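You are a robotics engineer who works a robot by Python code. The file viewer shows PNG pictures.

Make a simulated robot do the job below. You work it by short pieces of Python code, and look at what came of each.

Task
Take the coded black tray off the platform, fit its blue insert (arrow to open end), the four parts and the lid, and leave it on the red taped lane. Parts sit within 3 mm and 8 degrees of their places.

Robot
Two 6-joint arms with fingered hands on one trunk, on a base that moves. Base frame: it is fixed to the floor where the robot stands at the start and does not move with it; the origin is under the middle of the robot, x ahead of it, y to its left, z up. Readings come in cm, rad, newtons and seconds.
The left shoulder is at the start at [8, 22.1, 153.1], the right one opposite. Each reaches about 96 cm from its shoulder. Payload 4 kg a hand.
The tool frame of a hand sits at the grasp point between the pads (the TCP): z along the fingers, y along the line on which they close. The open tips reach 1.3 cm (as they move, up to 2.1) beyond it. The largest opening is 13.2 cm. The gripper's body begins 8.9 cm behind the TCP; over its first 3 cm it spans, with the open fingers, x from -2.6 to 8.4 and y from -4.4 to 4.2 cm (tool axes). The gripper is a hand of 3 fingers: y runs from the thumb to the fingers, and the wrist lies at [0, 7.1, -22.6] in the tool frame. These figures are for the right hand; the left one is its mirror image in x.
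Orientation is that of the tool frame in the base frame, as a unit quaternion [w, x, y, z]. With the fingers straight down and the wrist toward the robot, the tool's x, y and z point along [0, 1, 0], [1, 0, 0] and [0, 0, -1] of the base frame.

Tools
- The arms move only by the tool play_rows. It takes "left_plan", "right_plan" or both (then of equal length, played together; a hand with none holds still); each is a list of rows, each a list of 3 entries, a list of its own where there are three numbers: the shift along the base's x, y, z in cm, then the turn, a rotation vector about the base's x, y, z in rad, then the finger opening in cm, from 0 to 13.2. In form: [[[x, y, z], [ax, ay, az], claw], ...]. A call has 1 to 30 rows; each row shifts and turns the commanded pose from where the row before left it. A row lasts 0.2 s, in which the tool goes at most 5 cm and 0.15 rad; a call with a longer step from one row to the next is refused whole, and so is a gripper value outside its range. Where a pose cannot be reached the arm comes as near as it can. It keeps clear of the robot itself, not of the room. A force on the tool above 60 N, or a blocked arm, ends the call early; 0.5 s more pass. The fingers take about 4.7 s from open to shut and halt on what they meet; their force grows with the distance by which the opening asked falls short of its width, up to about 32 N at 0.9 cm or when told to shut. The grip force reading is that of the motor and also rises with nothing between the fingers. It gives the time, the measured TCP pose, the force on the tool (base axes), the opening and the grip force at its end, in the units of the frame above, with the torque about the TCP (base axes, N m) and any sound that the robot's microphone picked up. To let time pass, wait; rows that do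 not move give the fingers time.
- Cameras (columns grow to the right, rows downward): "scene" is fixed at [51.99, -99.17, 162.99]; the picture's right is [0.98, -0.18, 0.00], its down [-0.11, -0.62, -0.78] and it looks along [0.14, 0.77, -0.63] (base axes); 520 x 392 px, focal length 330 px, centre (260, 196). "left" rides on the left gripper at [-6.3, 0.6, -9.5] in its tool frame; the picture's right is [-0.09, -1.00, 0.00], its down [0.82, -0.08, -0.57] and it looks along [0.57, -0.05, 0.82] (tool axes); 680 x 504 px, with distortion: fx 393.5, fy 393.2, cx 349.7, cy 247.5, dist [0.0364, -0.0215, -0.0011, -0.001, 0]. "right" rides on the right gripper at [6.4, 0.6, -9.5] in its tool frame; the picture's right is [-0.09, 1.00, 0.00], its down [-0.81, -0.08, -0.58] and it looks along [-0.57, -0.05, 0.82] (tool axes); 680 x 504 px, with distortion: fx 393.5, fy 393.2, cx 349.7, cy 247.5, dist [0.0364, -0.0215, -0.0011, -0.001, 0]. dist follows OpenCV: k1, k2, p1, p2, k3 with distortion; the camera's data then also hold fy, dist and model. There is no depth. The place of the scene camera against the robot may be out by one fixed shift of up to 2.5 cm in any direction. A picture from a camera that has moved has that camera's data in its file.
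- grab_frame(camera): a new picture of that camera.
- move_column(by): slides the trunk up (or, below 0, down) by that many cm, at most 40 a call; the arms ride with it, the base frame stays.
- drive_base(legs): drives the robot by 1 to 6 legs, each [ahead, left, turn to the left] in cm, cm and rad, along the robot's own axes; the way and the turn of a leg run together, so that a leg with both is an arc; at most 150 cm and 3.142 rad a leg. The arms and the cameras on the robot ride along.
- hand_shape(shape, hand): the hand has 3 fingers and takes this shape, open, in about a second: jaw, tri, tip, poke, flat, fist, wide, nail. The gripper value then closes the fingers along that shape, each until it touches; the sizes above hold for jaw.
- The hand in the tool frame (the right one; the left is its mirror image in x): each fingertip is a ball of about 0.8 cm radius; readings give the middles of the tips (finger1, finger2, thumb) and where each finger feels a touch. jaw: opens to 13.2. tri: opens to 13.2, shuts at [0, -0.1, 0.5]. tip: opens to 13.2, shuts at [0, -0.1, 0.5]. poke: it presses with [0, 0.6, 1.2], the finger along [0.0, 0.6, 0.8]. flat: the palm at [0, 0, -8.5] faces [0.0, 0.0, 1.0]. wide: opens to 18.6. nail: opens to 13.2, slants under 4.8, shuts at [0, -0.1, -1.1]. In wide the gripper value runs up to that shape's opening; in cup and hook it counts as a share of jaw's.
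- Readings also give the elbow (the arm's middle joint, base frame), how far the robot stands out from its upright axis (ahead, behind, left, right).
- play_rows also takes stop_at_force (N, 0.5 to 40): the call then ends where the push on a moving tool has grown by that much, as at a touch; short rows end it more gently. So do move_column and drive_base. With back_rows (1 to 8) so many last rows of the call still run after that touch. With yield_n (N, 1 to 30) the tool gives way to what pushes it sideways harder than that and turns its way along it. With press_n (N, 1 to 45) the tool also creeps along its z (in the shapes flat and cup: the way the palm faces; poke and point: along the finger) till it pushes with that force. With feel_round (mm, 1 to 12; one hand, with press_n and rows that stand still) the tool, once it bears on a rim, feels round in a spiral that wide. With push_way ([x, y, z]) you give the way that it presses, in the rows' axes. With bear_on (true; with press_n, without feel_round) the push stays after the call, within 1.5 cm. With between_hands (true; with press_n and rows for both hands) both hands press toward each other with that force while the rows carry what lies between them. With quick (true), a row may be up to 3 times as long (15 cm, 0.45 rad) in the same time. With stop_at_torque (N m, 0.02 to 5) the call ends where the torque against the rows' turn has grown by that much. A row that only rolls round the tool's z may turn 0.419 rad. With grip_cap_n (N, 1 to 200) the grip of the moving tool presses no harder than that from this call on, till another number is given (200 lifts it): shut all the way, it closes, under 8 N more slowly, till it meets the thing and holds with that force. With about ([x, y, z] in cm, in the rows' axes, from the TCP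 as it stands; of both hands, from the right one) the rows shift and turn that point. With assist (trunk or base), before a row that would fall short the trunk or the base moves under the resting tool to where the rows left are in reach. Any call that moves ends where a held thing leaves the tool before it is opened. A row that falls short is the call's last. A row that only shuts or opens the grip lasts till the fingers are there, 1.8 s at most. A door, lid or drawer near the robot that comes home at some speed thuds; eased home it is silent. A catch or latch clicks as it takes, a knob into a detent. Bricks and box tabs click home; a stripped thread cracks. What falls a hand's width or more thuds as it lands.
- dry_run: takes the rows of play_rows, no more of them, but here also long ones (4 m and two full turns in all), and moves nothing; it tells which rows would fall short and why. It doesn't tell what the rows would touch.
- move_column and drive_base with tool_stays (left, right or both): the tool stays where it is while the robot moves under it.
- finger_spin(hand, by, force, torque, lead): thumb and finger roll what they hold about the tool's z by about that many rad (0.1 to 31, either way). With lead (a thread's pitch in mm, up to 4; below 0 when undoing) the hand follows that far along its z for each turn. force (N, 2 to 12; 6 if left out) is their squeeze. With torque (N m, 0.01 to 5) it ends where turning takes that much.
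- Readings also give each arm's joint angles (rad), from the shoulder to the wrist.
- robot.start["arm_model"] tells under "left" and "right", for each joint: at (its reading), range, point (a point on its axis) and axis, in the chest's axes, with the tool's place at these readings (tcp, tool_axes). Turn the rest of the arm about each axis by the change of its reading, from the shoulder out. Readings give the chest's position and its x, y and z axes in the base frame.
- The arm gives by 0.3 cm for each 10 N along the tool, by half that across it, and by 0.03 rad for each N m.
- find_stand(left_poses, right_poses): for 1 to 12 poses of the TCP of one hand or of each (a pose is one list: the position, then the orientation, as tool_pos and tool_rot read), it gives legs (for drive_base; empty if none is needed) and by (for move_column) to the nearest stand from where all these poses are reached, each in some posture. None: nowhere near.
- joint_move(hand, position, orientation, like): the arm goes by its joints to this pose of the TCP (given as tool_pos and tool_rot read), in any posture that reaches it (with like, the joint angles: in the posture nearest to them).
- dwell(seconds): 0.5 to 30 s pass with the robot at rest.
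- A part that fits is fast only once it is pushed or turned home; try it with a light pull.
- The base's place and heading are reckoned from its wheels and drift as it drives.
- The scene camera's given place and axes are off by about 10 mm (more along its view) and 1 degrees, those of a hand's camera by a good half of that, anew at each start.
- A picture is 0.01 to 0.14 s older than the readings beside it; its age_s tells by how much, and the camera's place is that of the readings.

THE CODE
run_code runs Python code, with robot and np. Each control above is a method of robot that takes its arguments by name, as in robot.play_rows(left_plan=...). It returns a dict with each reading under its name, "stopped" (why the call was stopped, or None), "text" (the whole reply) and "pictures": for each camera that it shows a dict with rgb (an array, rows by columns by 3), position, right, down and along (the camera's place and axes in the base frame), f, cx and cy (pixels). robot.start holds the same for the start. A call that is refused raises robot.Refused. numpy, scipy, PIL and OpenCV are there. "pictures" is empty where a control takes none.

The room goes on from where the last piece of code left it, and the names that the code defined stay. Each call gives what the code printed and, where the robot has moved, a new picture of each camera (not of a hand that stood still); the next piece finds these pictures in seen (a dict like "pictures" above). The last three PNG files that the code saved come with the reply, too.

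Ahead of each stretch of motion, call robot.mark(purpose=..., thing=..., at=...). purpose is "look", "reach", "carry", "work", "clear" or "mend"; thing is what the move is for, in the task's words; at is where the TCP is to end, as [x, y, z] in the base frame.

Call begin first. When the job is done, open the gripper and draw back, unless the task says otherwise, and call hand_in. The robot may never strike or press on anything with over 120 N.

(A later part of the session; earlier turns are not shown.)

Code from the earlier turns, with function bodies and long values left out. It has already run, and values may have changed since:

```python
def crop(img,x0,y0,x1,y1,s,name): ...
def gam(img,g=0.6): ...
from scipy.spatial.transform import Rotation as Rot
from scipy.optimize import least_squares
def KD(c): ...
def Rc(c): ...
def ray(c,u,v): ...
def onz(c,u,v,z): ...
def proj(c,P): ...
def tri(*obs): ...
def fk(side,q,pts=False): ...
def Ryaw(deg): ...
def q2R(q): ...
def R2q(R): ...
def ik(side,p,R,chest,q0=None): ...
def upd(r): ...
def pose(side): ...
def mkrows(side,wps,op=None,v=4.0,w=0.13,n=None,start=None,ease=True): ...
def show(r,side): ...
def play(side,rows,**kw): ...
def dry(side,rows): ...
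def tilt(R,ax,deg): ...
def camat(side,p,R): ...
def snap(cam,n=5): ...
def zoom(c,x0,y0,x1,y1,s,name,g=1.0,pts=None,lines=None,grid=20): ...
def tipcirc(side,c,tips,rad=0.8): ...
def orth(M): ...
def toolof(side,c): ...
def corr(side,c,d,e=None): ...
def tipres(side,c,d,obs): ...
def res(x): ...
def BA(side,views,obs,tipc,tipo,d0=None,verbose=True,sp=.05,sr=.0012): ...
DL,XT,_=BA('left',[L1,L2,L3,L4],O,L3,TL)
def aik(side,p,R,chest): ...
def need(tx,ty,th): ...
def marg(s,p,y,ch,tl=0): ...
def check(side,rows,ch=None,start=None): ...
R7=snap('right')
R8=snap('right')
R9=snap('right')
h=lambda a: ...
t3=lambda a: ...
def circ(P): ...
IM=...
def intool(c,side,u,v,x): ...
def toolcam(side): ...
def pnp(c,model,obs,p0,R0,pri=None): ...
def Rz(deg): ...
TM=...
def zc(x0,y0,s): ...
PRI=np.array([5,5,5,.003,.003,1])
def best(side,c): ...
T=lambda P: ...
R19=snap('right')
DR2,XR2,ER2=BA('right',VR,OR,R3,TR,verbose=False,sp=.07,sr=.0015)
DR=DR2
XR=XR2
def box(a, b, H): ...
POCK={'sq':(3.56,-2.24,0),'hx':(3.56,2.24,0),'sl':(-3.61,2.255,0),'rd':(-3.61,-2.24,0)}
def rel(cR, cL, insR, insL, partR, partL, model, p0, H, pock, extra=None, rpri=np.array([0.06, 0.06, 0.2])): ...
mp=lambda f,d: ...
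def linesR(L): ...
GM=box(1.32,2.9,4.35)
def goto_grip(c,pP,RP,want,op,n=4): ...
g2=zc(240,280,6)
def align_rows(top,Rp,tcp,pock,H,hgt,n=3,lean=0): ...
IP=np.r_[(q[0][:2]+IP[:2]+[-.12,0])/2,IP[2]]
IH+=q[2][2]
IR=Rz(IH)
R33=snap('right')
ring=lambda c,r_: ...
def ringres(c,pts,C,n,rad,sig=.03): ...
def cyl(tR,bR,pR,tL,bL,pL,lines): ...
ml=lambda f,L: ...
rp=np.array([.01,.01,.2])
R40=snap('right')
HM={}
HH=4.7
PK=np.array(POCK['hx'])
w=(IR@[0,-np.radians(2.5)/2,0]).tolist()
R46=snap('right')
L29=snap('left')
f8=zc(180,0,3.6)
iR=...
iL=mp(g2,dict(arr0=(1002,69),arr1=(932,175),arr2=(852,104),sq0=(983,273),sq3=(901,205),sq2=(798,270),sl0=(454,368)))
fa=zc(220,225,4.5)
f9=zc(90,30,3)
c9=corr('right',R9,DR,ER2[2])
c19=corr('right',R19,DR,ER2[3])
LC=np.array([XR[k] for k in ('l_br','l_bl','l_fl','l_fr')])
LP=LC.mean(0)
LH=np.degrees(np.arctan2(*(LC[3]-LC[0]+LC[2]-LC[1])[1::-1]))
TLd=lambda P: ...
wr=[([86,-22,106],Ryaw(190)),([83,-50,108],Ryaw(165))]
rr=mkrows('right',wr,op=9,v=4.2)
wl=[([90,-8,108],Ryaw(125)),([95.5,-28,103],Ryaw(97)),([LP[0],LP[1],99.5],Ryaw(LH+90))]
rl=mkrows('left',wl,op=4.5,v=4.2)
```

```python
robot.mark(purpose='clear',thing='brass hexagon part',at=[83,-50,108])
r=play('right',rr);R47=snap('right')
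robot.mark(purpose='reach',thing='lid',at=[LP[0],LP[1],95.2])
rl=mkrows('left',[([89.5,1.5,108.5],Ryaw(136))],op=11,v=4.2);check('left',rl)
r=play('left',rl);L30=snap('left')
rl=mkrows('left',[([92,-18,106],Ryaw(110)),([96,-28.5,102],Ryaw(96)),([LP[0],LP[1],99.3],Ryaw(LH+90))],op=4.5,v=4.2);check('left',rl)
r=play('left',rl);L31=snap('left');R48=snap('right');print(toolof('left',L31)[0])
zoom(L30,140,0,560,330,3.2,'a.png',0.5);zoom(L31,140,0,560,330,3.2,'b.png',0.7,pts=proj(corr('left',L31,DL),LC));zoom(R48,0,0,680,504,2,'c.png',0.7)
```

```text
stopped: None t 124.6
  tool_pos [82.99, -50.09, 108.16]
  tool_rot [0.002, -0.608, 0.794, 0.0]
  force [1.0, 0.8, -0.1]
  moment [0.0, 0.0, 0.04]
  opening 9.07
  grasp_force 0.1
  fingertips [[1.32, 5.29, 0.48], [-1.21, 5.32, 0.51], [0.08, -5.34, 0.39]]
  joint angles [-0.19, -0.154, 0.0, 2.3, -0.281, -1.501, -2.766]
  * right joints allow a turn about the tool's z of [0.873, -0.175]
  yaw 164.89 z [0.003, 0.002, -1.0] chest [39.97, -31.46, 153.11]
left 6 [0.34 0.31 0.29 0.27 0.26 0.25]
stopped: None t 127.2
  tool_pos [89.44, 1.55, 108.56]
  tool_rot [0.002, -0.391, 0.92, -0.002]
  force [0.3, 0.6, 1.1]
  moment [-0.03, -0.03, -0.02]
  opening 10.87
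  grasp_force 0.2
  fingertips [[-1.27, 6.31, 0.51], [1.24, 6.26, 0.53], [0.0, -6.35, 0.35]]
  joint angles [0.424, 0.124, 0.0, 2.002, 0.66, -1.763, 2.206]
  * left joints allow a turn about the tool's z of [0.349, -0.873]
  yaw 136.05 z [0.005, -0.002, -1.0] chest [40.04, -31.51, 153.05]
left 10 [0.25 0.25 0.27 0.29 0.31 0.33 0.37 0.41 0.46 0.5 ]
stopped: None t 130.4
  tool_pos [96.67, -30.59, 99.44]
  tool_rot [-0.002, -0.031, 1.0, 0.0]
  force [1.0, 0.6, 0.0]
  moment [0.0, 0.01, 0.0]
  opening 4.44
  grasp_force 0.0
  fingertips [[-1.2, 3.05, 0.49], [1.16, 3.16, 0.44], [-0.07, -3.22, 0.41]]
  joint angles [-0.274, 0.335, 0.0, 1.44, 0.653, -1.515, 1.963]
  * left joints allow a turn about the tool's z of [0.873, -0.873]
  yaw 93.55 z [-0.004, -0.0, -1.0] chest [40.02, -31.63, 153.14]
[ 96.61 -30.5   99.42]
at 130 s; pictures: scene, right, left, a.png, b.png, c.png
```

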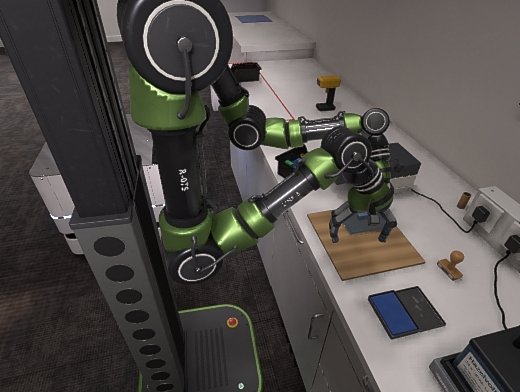

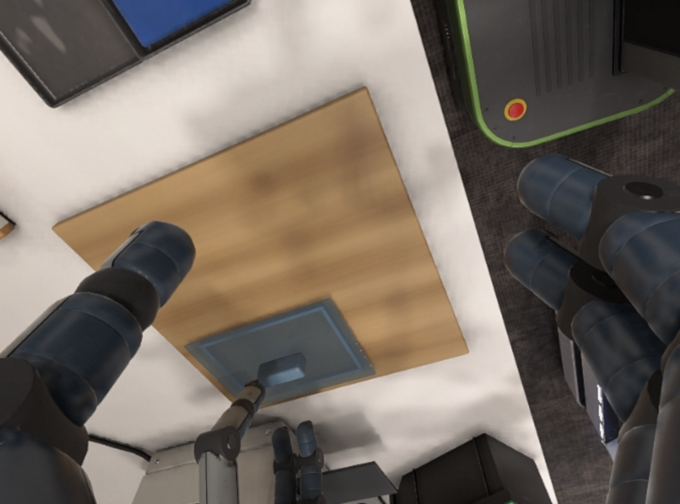

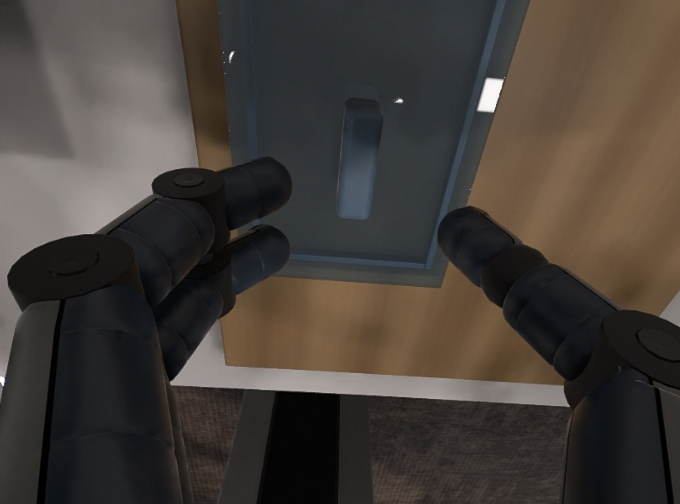

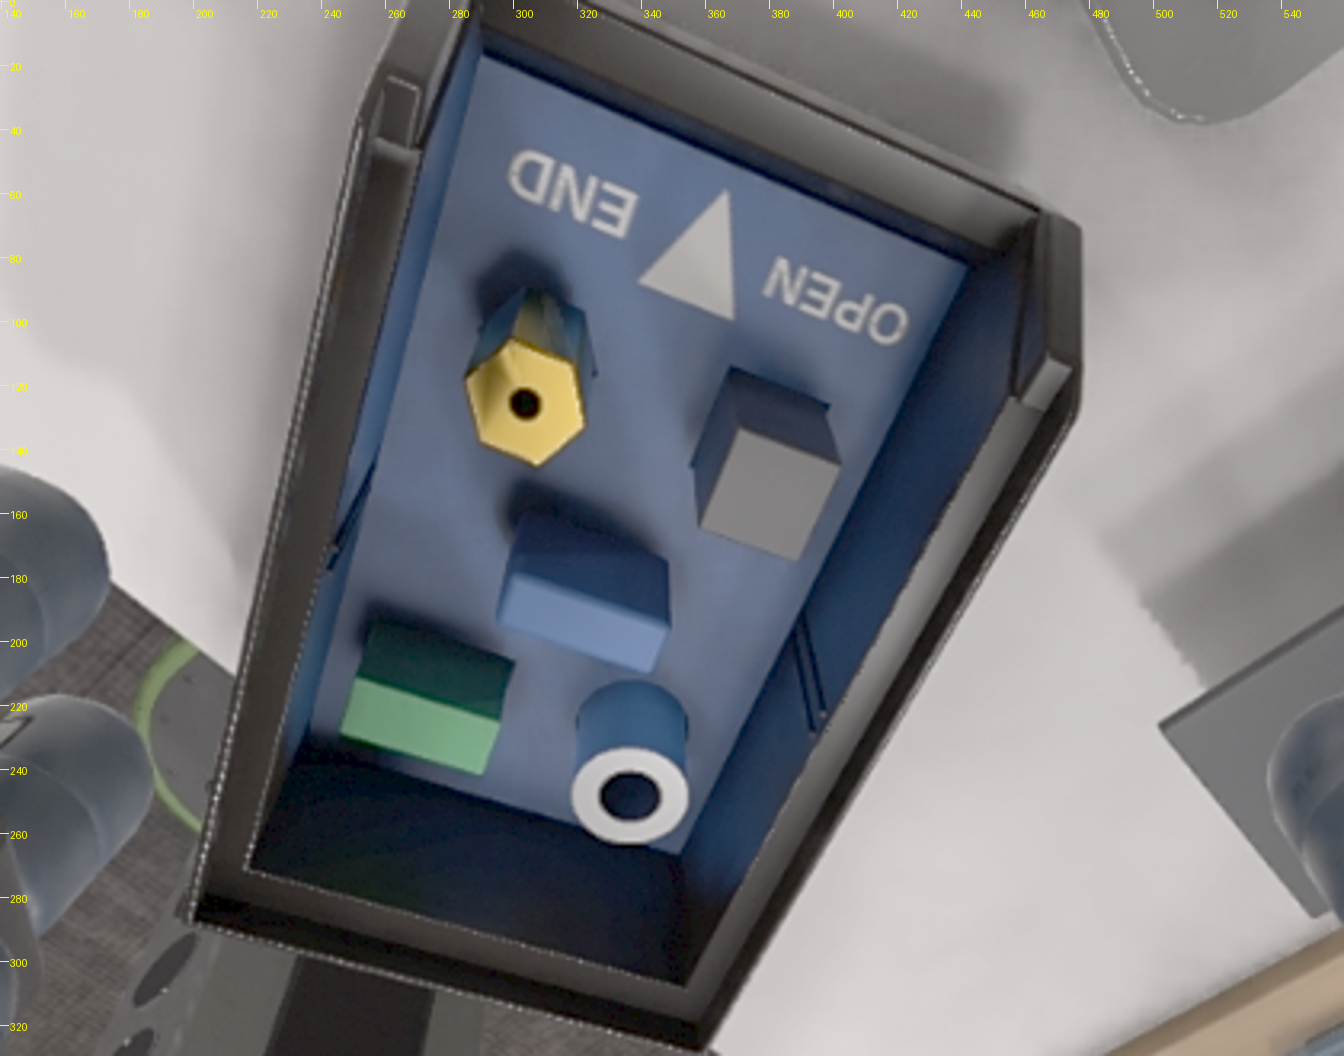

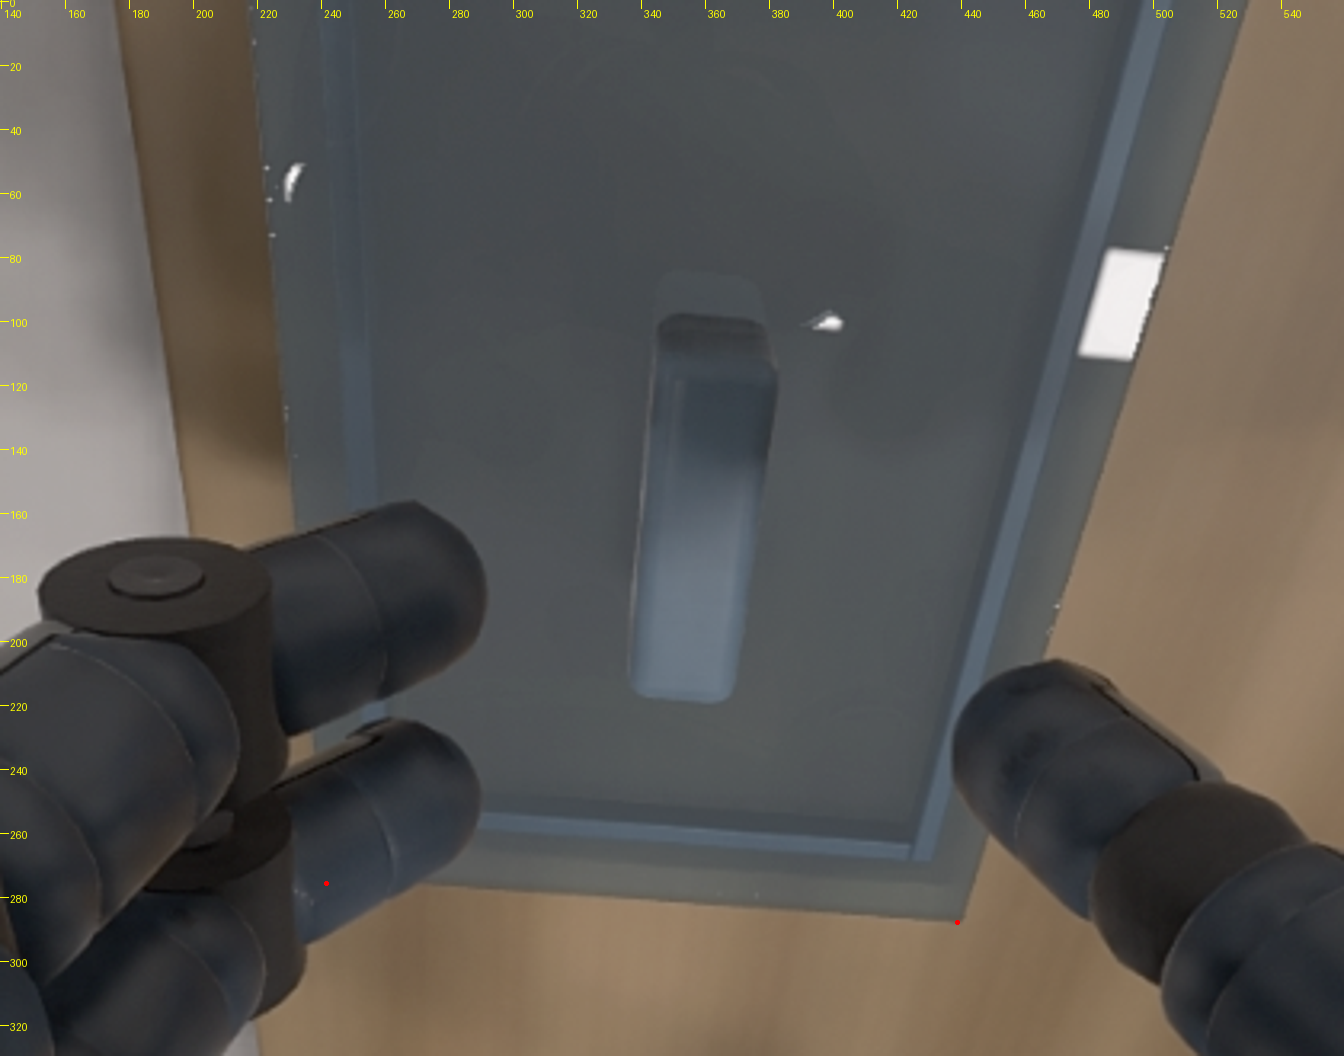

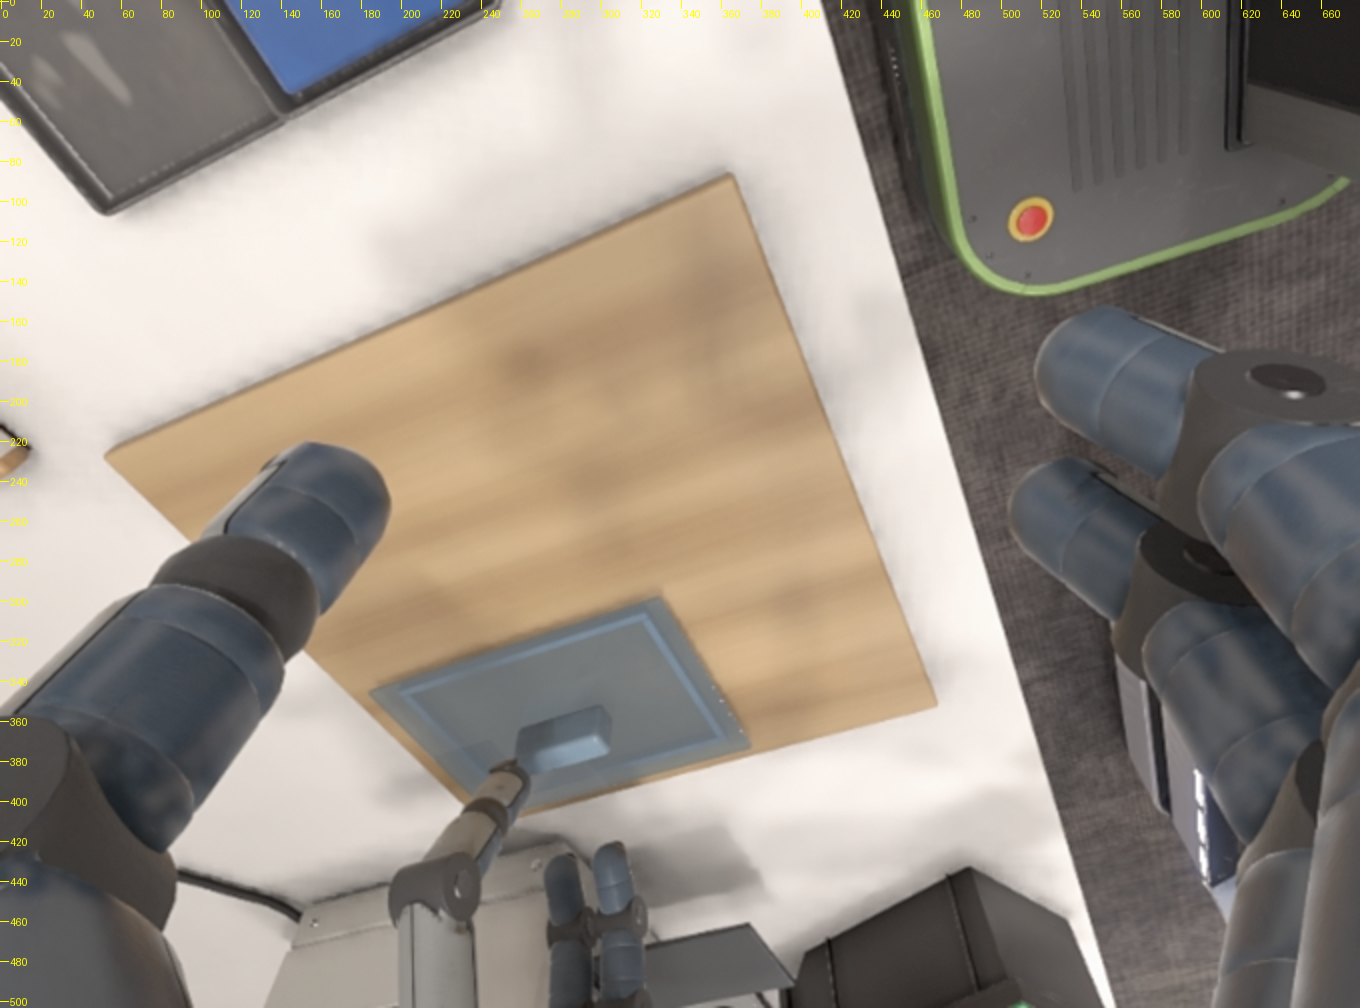

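```python
fz=zc(140,0,3.2);c30=corr('left',L30,DL);c31=corr('left',L31,DL)
oi=mp(fz,dict(i_fl=(483,52),i_fr=(969,266),i_br=(680,855),arr0=(727,187),arr1=(735,322),arr2=(636,282),sq0=(831,404),sq3=(731,364),sq2=(689,467),sl0=(516,660),sl3=(371,618)))
qi=pnp(c30,IM,oi,IP,IR,PRI);print('insert',qi[0],qi[2],qi[3],IP,IH)
ot=mp(fz,dict(inL=(246,868),inR=(685,987),outL=(188,923),outR=(704,1054)))
qt=pnp(c30,TM,ot,IP+[0,0,4.15],IR,np.array([5,5,.1,.003,.003,1]));print('tray',qt[0],qt[2],qt[3])
zl=qi[0][2]+4.15;TI=lambda P:qi[1].T@(P-qi[0])
for n,a,dz in (('inL',(246,868),0),('inR',(685,987),0),('ledL',(202,893),0),('ledR',(697,1022),0),('stopL',(412,152),.6),('stopL2',(374,140),.6),('stopR',(1016,398),.6),('stopR2',(1043,411),.6),('edgeL',(412,190),0),('edgeR',(1005,410),0),('rimL',(361,122),.9),('rimR',(1076,417),.9),('ribL',(330,558),-.3),('ribR',(820,725),-.3)): print(n,TI(onz(c30,*fz(a),zl+dz)))
def fitlid(c,pts,edges,p0,R0,pri):
    def ff(x):
        Rl=Rot.from_rotvec(x[3:]).as_matrix()@R0;o=[(x-np.r_[p0,0,0,0])/pri]
        for uv,P in pts:o.append((proj(c,Rl@np.array(P)+x[:3])[0]-uv)/.7)
        for uv,axn,val,z in edges:
            p,d=ray(c,*uv);p=Rl.T@(p-x[:3]);d=Rl.T@d;o.append([((p+d*(z-p[2])/d[2])[axn]-val)/.03])
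        return np.concatenate(o)
    s=least_squares(ff,np.r_[p0,0,0,0]);return s.x[:3],Rot.from_rotvec(s.x[3:]).as_matrix()@R0,np.degrees(s.x[3:]),s.cost
ql=fitlid(c31,[(fz((964,922)),(-7.11,-5.19,.05)),(fz((930,861)),(-6.1,-4.47,-.17))],[(fz((249,10)),1,5.19,.05),(fz((294,520)),1,5.19,.05),(fz((1244,10)),1,-5.19,.05),(fz((1050,630)),1,-5.19,.05),(fz((440,884)),0,-7.11,.05),(fz((712,315)),0,2.15,.08),(fz((680,701)),0,-2.15,1.95)],LP,Rz(LH),np.array([1,1,.2,.003,.003,1]));print('lid',ql[0],ql[2],ql[3])
pt,Rt_=toolof('left',L31);print(pt)
if np.linalg.norm(ql[0]-LP)<.6:
    r=play('left',mkrows('left',[([ql[0][0],ql[0][1],(ql[0][2]+LP[2])/2+1.75],Ryaw(LH+90+ql[2][2]))],op=2.8,n=5,start=(pt,Rt_)));L32=snap('left')
    zoom(L32,0,0,680,504,2,'a.png',0.6)
```

```text
insert [84.97 -0.76 94.42] [ 0.01 -0.    0.18] 0.6256617438824138 [85.02 -0.79 94.22] 30.164229151354018
tray [84.73 -0.95 98.33] [ 0.01 -0.01  0.4 ] 0.5818851082507205
inL [-6.86  4.66  4.15]
inR [-6.86 -4.71  4.15]
ledL [-7.81  5.36  4.15]
ledR [-7.76 -5.34  4.15]
stopL [6.9  4.71 4.75]
stopL2 [6.85 5.22 4.75]
stopR [ 6.93 -4.68  4.75]
stopR2 [ 6.9  -5.17  4.75]
edgeL [6.31 4.65 4.15]
edgeR [ 6.58 -4.85  4.15]
rimL [7.06 5.38 5.05]
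rimR [ 7.06 -5.56  5.05]
ribL [0.15 4.57 3.85]
ribR [ 0.06 -4.72  3.85]
lid [ 96.85 -30.43  93.42] [-0.02 -0.13  0.03] 2.449253079269572
[ 96.61 -30.5   99.42]
stopped: None t 131.8
  tool_pos [96.91, -30.22, 95.16]
  tool_rot [-0.002, -0.031, 1.0, 0.0]
  force [0.5, -0.4, 0.0]
  moment [0.0, 0.0, -0.03]
  opening 2.72
  grasp_force 0.0
  fingertips [[-1.21, 2.24, 0.63], [1.21, 2.14, 0.55], [0.05, -2.38, 0.4]]
  joint angles [-0.271, 0.337, 0.0, 1.312, 0.661, -1.419, 1.883]
  * left joints allow a turn about the tool's z of [1.222, -0.873]
  yaw 93.55 z [-0.004, -0.0, -1.0] chest [40.03, -31.63, 153.14]
at 132 s; pictures: scene, left, a.png
```

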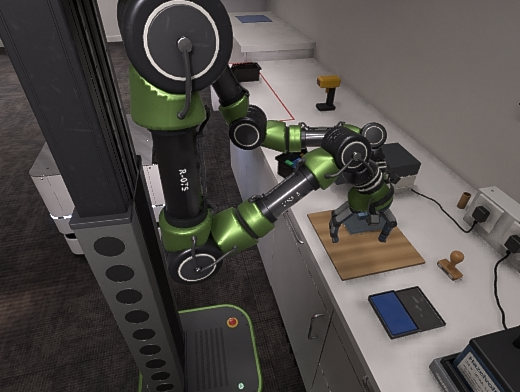

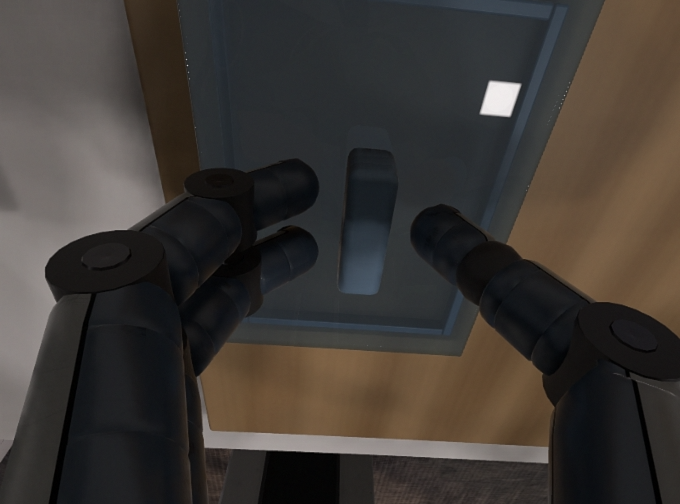

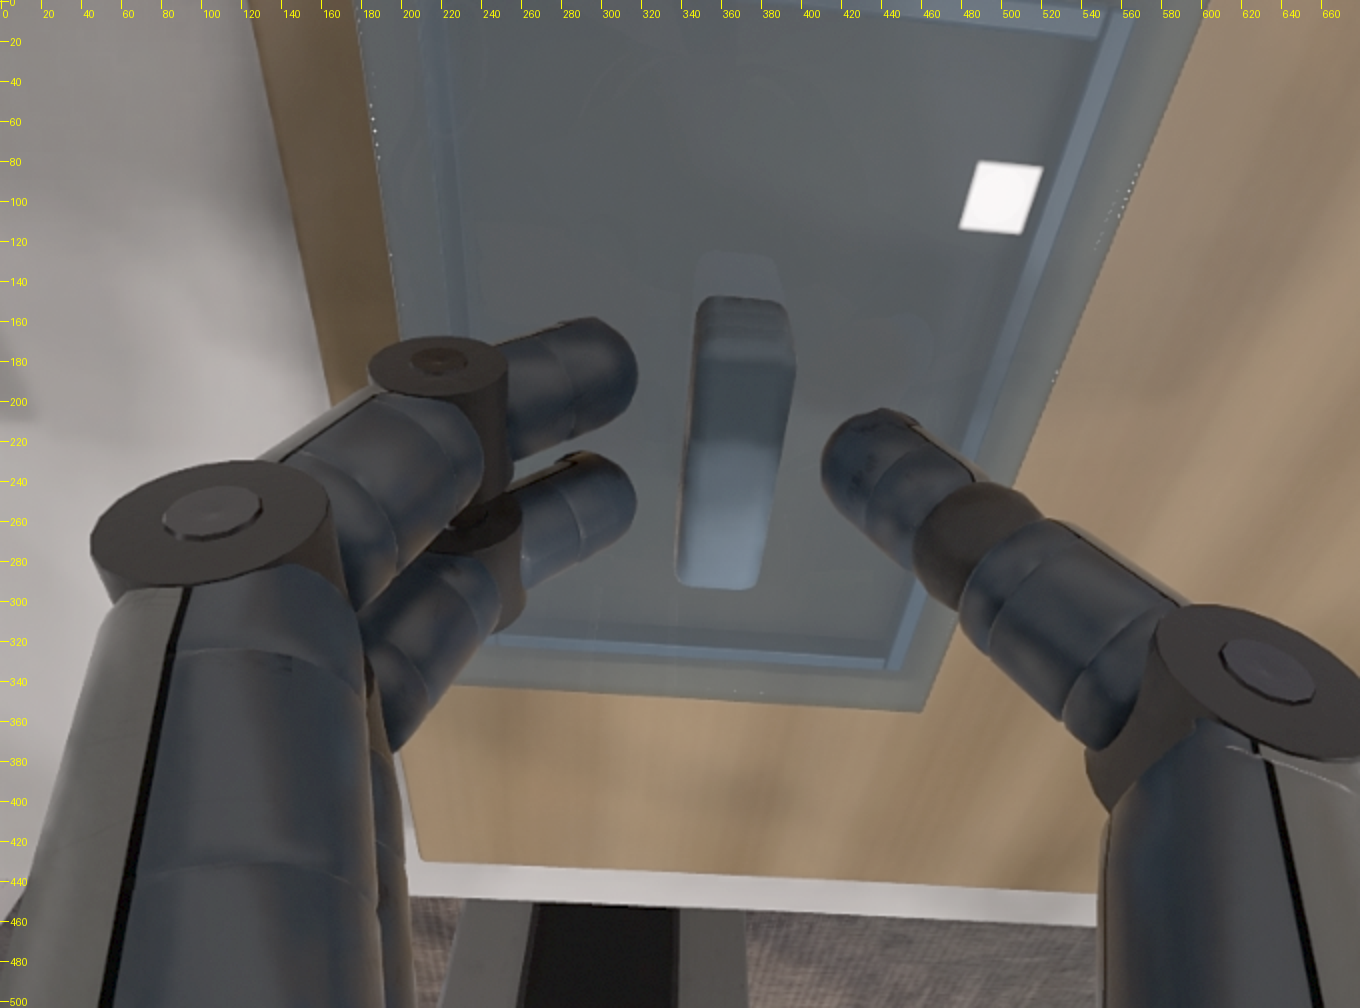

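```python
r=play('left',[[[0,0,0],[0,0,0],0]]*2,grip_cap_n=15);L33=snap('left')
robot.mark(purpose='carry',thing='lid',at=[84.55,-1.0,100.4])
if len(r.get('left_touch',[]))==3 and r['left_opening']>0.6:
    p,R=pose('left')
    r=play('left',mkrows('left',[(p+[0,0,2],R),([94.5,-28.5,101],Ryaw(96))],op=0,v=2.2));L34=snap('left');R49=snap('right')
    zoom(L34,0,0,680,504,2,'a.png',0.6);zoom(R49,100,280,500,504,3.4,'b.png',0.7)
```

```text
stopped: None t 133.2
  tool_pos [96.89, -30.25, 95.11]
  tool_rot [-0.002, -0.031, 1.0, 0.0]
  force [0.7, 0.8, 0.6]
  moment [0.01, 0.02, 0.0]
  opening 0.87
  grasp_force 14.9
  fingertips [[-1.2, 1.11, 0.51], [1.11, 1.24, 0.59], [0.03, -1.34, 0.38]]
  joint angles [-0.272, 0.337, 0.0, 1.311, 0.661, -1.417, 1.883]
  * left_mean force [0.13, 0.09, 0.05]
  * left_touch [[-1.21, 0.59, 0.53], [1.25, 0.62, 0.64], [0.03, -0.85, 0.35]]
  * right_mean force [-0.03, 0.18, -0.19]
  * left joints allow a turn about the tool's z of [1.222, -0.873]
  yaw 93.55 z [-0.004, -0.0, -1.0] chest [40.03, -31.64, 153.14]
stopped: None t 134.7
  tool_pos [94.51, -28.56, 100.94]
  tool_rot [0.004, -0.052, 0.999, -0.003]
  force [-0.4, 0.0, -0.2]
  moment [-0.02, 0.02, 0.01]
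  opening 0.87
  grasp_force 15.5
  fingertips [[-1.2, 1.11, 0.51], [1.11, 1.24, 0.59], [0.03, -1.34, 0.38]]
  joint angles [-0.251, 0.255, 0.0, 1.597, 0.646, -1.557, 2.019]
  * left_touch [[-1.26, 0.56, 0.53], [1.07, 0.57, 0.59], [0.01, -0.77, 0.35]]
  * left joints allow a turn about the tool's z of [0.698, -0.873]
  yaw 95.96 z [0.008, -0.006, -1.0] chest [39.99, -31.62, 153.14]
at 135 s; pictures: scene, left, a.png, b.png
```

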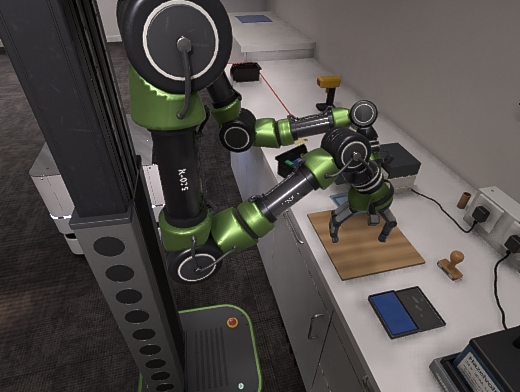

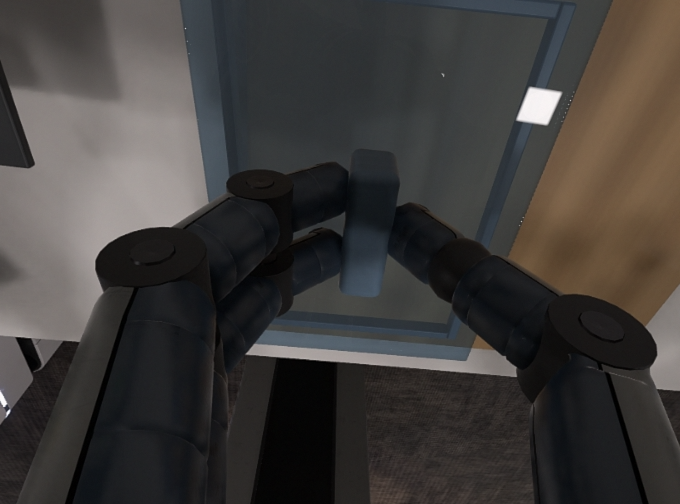

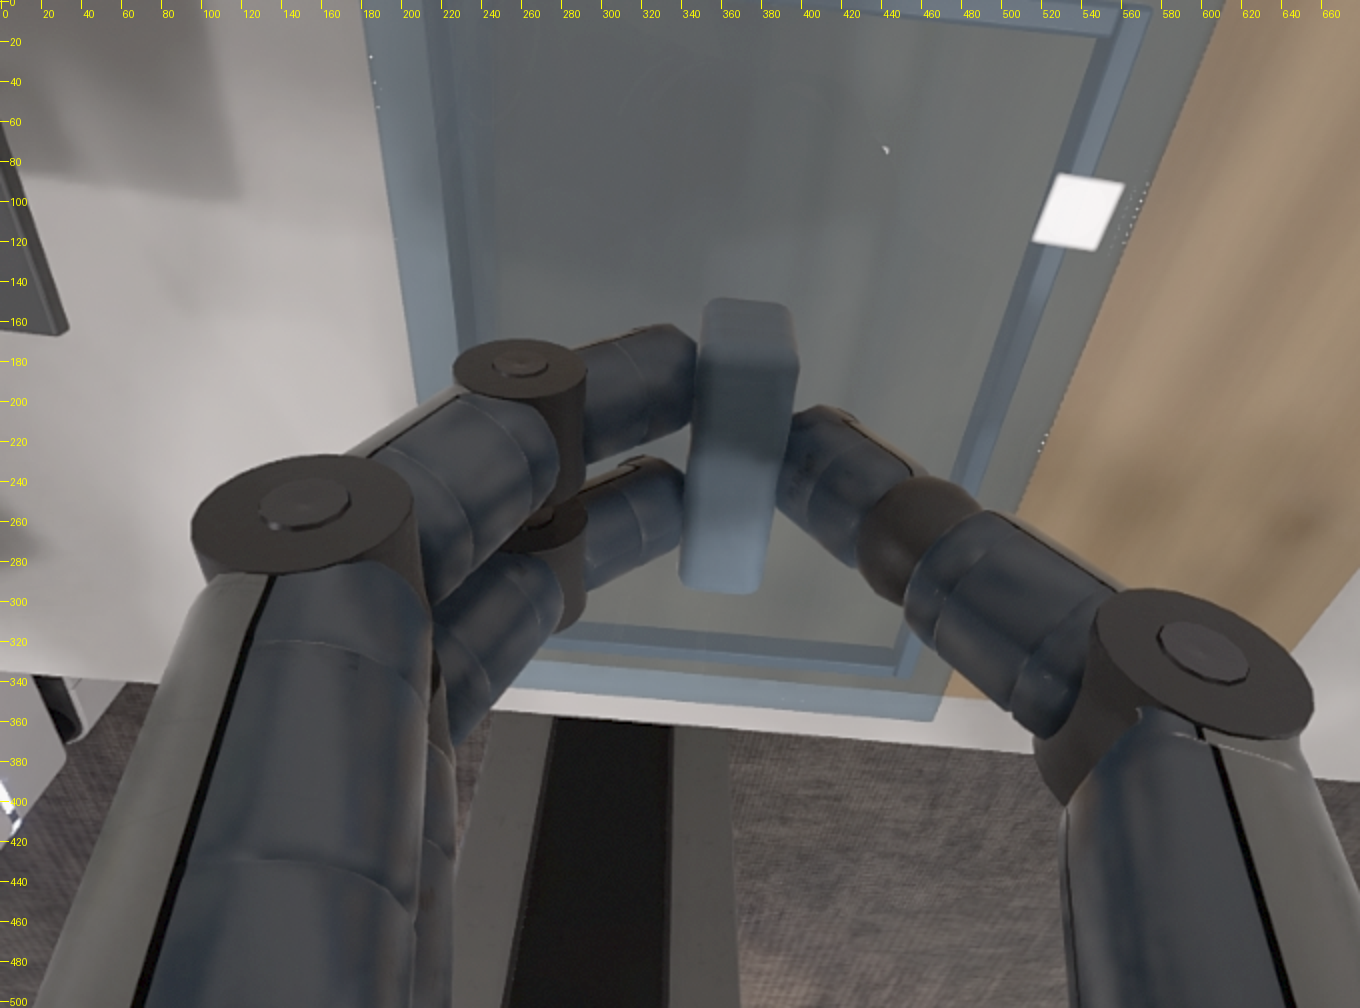

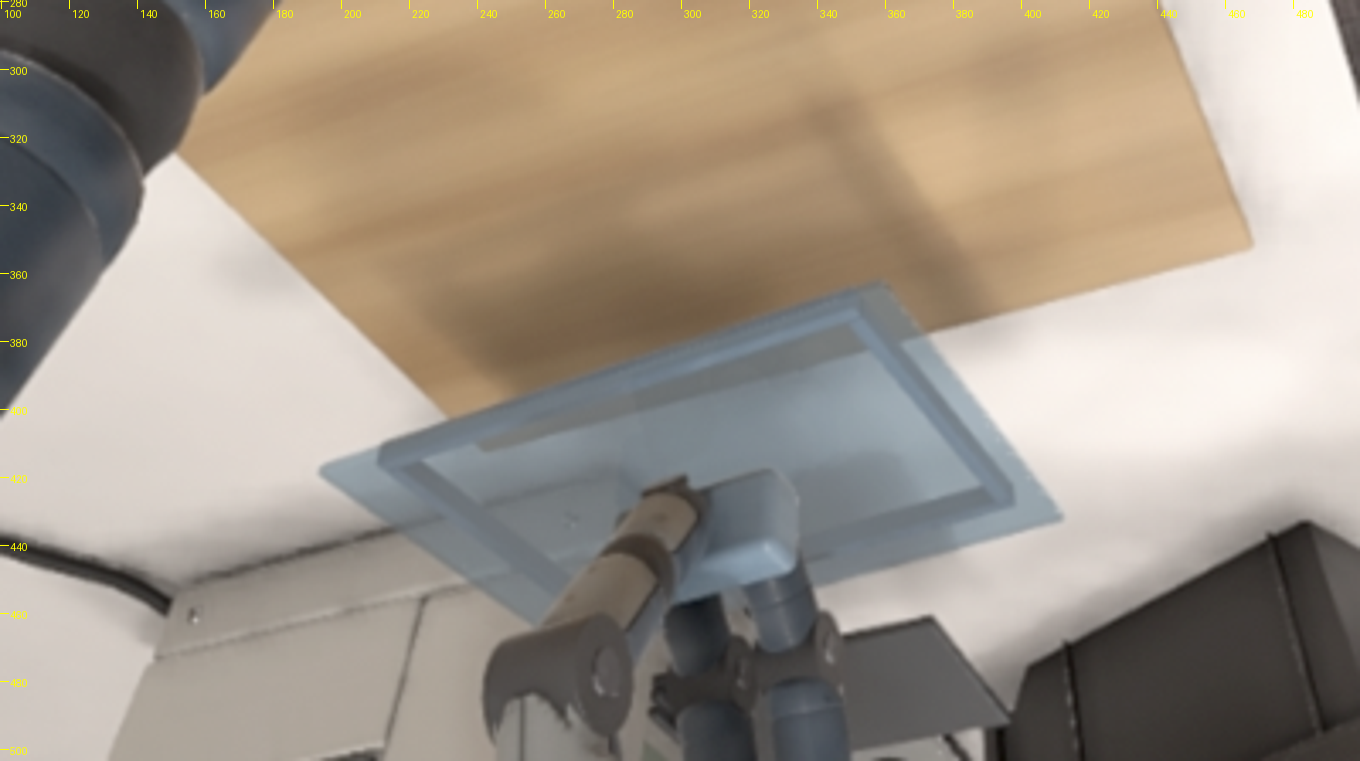

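```python
tl_=toolcam('left');RL0=np.diag([-1,1,-1.])
q32=fitlid(tl_,[(h((922,713)),(-7.11,-5.19,.05)),(h((901,671)),(-6.1,-4.47,-.17)),(h((1136,12)),(6.1,-4.47,-.17))],[(h((356,10)),1,5.19,.05),(h((402,330)),1,5.19,.05),(h((1207,10)),1,-5.19,.05),(h((1018,470)),1,-5.19,.05),(h((450,686)),0,-7.11,.05),(h((745,298)),0,2.15,.08),(h((718,589)),0,-2.15,1.95)],[0,0,1.7],RL0,np.array([1,1,.5,.1,.1,1]));print(q32[0],q32[2],q32[3])
q34=fitlid(tl_,[(h((934,722)),(-7.11,-5.19,.05)),(h((911,678)),(-6.1,-4.47,-.17)),(h((1153,8)),(6.1,-4.47,-.17))],[(h((361,10)),1,5.19,.05),(h((417,395)),1,5.19,.05),(h((1222,10)),1,-5.19,.05),(h((1022,500)),1,-5.19,.05),(h((510,688)),0,-7.11,.05),(h((750,301)),0,2.15,.08),(h((722,593)),0,-2.15,1.95)],[0,0,1.7],RL0,np.array([1,1,.5,.1,.1,1]));print(q34[0],q34[2],q34[3])
pL=q34[0];RLd=Rot.from_rotvec(np.radians([q34[2][0]-q32[2][0],q34[2][1]-q32[2][1],q34[2][2]])).as_matrix()@RL0
fr_=zc(100,280,3.4);pt,Rt_=toolof('left',L34)
q=pnp(corr('right',R49,DR),{'a':(7.11,-5.19,0),'b':(-7.11,-5.19,-.1),'c':(-7.11,5.19,.05)},mp(fr_,dict(a=(317,470),b=(883,279),c=(1066,518))),pt+Rt_@pL,Rt_@RLd,np.array([.3,.3,.2,.1,.01,.1]));print('from right',q[0]-pt-Rt_@pL,q[2],q[3])
THd=IH+0.35;SEAT=(qi[0]+IP)/2+Rz(THd)@[-0.45,-0.03,4.35];Rt=Rz(THd)@RLd.T;tp=SEAT+[0,0,2.4]-Rt@pL;print(SEAT,tp)
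rows=mkrows('left',[([90,-19,103.8],tilt(Rt,[0,0,1],-14)),(tp+[0.6,-2.5,1.1],Rt),(tp,Rt)],op=0,v=3.2,start=best('left',L34));check('left',rows)
r=play('left',rows);L35=snap('left');R50=snap('right');print(toolof('left',L35)[0])
zoom(L35,120,0,660,400,2.5,'a.png',0.5)
```

```text
[ 0.04 -0.11  1.74] [-0.19 -0.46 -0.01] 5.406446567379759
[ 0.01 -0.21  1.62] [ 1.84 -0.66 -0.59] 5.7612105134506555
from right [-0.18 -0.11 -0.02] [ 0.22 -0.02 -0.06] 0.2250113803350247
[84.62 -1.03 98.67] [ 84.56  -0.89 102.69]
left 11 [0.44 0.39 0.35 0.32 0.31 0.29 0.27 0.24 0.22 0.2  0.2 ]
stopped: None t 137.7
  tool_pos [84.65, -0.8, 102.76]
  tool_rot [-0.008, -0.259, 0.965, 0.02]
  force [0.8, 0.6, -0.4]
  moment [-0.02, 0.03, 0.03]
  opening 0.87
  grasp_force 15.0
  fingertips [[-1.2, 1.11, 0.51], [1.11, 1.24, 0.59], [0.03, -1.34, 0.38]]
  joint angles [0.4, -0.005, 0.0, 1.986, 0.672, -1.819, 1.927]
  * left_touch [[-1.19, 0.61, 0.53], [1.04, 0.56, 0.57], [0.03, -0.82, 0.31]]
  * left joints allow a turn about the tool's z of [0.175, -1.047]
  yaw 120.04 z [-0.026, 0.034, -0.999] chest [39.95, -31.57, 153.05]
[ 84.63  -0.78 102.77]
at 138 s; pictures: scene, left, a.png
```

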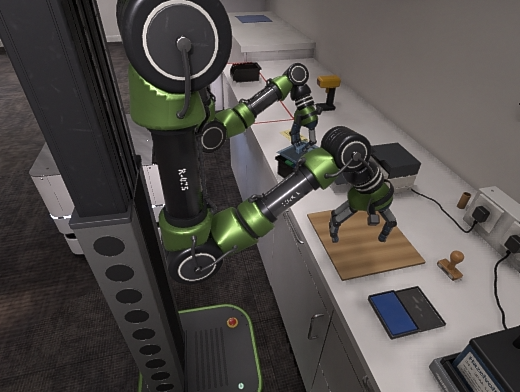

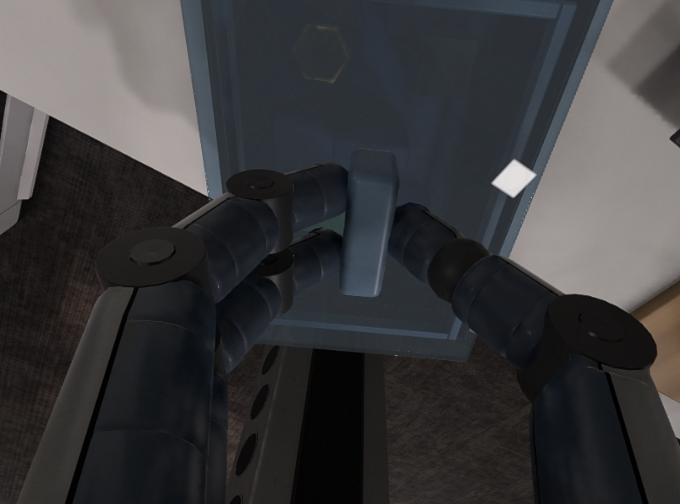

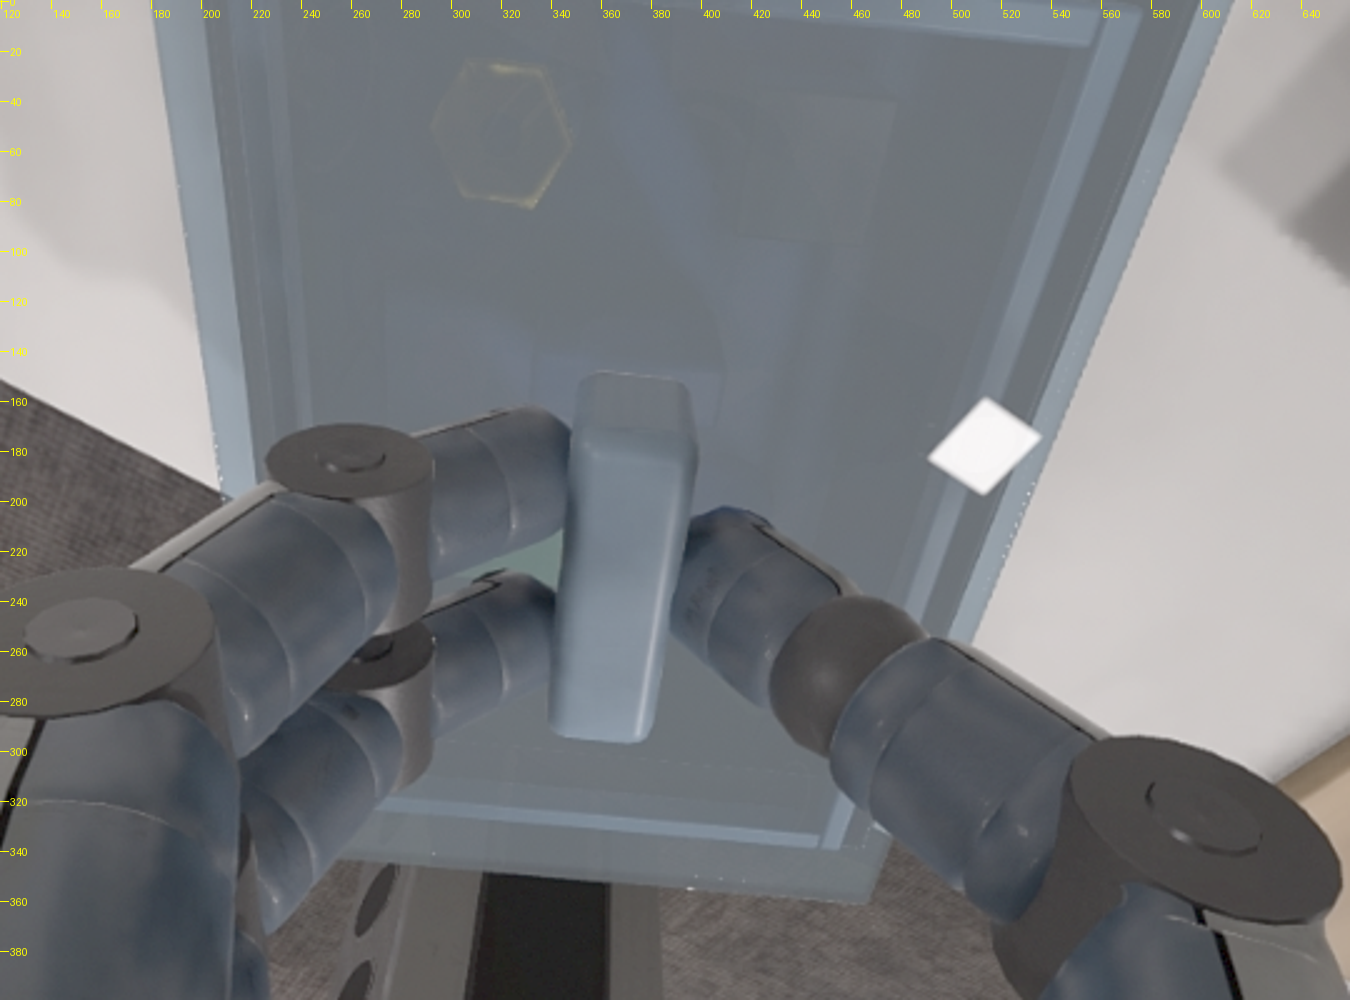

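```python
def enh(c,x0,y0,x1,y1,s,name,lines=None,lo=2,hi=98):
    g_=c['rgb'].astype(float).mean(2);a,b=np.percentile(g_[y0:y1,x0:x1],[lo,hi]);e=np.clip((g_-a)/(b-a),0,1)*255
    zoom({'rgb':np.repeat(e[...,None],3,2).astype(np.uint8)},x0,y0,x1,y1,s,name,lines=lines)
L35=snap('left',12)
enh(L35,240,270,490,380,5.4,'a.png',lo=15,hi=93);enh(L35,280,10,500,120,5,'b.png',lo=2,hi=97)
zoom(R50,380,400,580,504,6,'c.png',0.6)
```

```text
at 138 s; pictures: a.png, b.png, c.png
```

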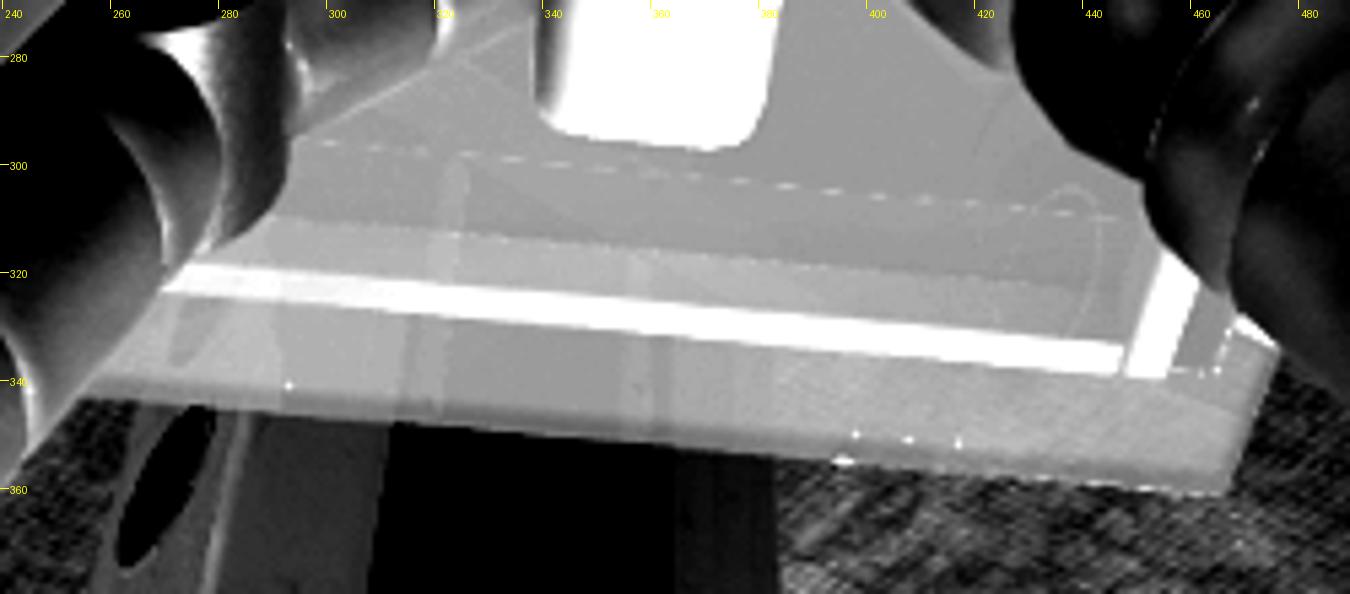

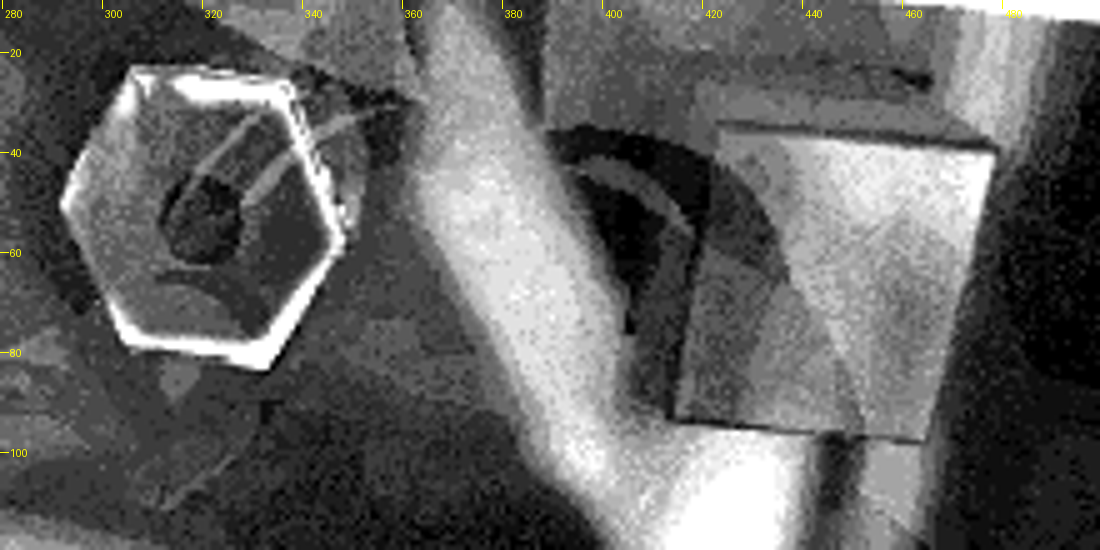

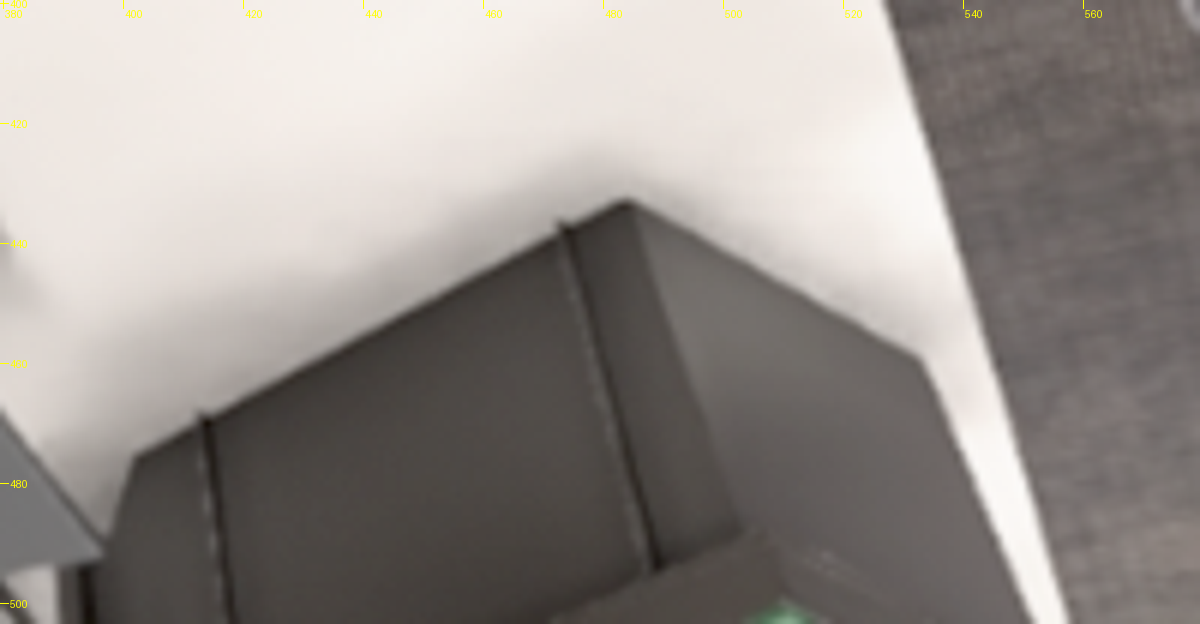

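```python
fy=zc(120,0,2.5);fe=zc(240,270,5.4);fg=zc(280,10,5)
S0=np.array([-0.45,-0.03,4.35]);sI=lambda *P:tuple(np.array(P)-S0)
pt,Rt_=toolof('left',L35)
pts=[(fe((1221,373)),sI(-7.93,-5.55,5.05)),(fg((201,218)),sI(3.54,2.23,2.79)),(fg((1000,148)),sI(4.47,-3.21,2.95)),(fg((925,443)),sI(2.58,-3.21,2.95)),(fg((672,421)),sI(2.58,-1.32,2.95))]
edges=[(fy((205,15)),1,5.55,.7),(fy((256,470)),1,5.55,.7),(fy((1198,10)),1,-5.55,.7),(fy((1042,420)),1,-5.55,.7),(fy((963,630)),1,-5.55,.7),(fe((325,144)),0,-6.43,-.2),(fe((1105,217)),0,-6.43,-.2)]
for pz in (.05,.15,1):
    qs=fitlid(tl_,pts,edges,Rt_.T@(SEAT-pt),Rt_.T@Rz(THd),np.array([1,1,pz,.004,.004,1]))
    print(qs[2],qs[3],'seat shift',Rz(THd).T@(pt+Rt_@qs[0]-SEAT),'lid in seat',qs[1].T@(pL-qs[0]),np.degrees(Rot.from_matrix(qs[1].T@RLd).as_rotvec()))
```

```text
[-0.03  0.11 -0.2 ] 29.194011709263382 seat shift [-0.07 -0.1   0.06] lid in seat [0.18 0.18 2.42] [0.5  0.04 0.05]
[-0.05  0.08 -0.19] 28.400822700576644 seat shift [-0.06 -0.1   0.07] lid in seat [0.18 0.18 2.41] [0.48 0.06 0.06]
[-0.05  0.08 -0.19] 28.284698051027846 seat shift [-0.06 -0.1   0.07] lid in seat [0.18 0.18 2.41] [0.48 0.06 0.06]
at 138 s; pictures: none, as the robot has not moved
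```

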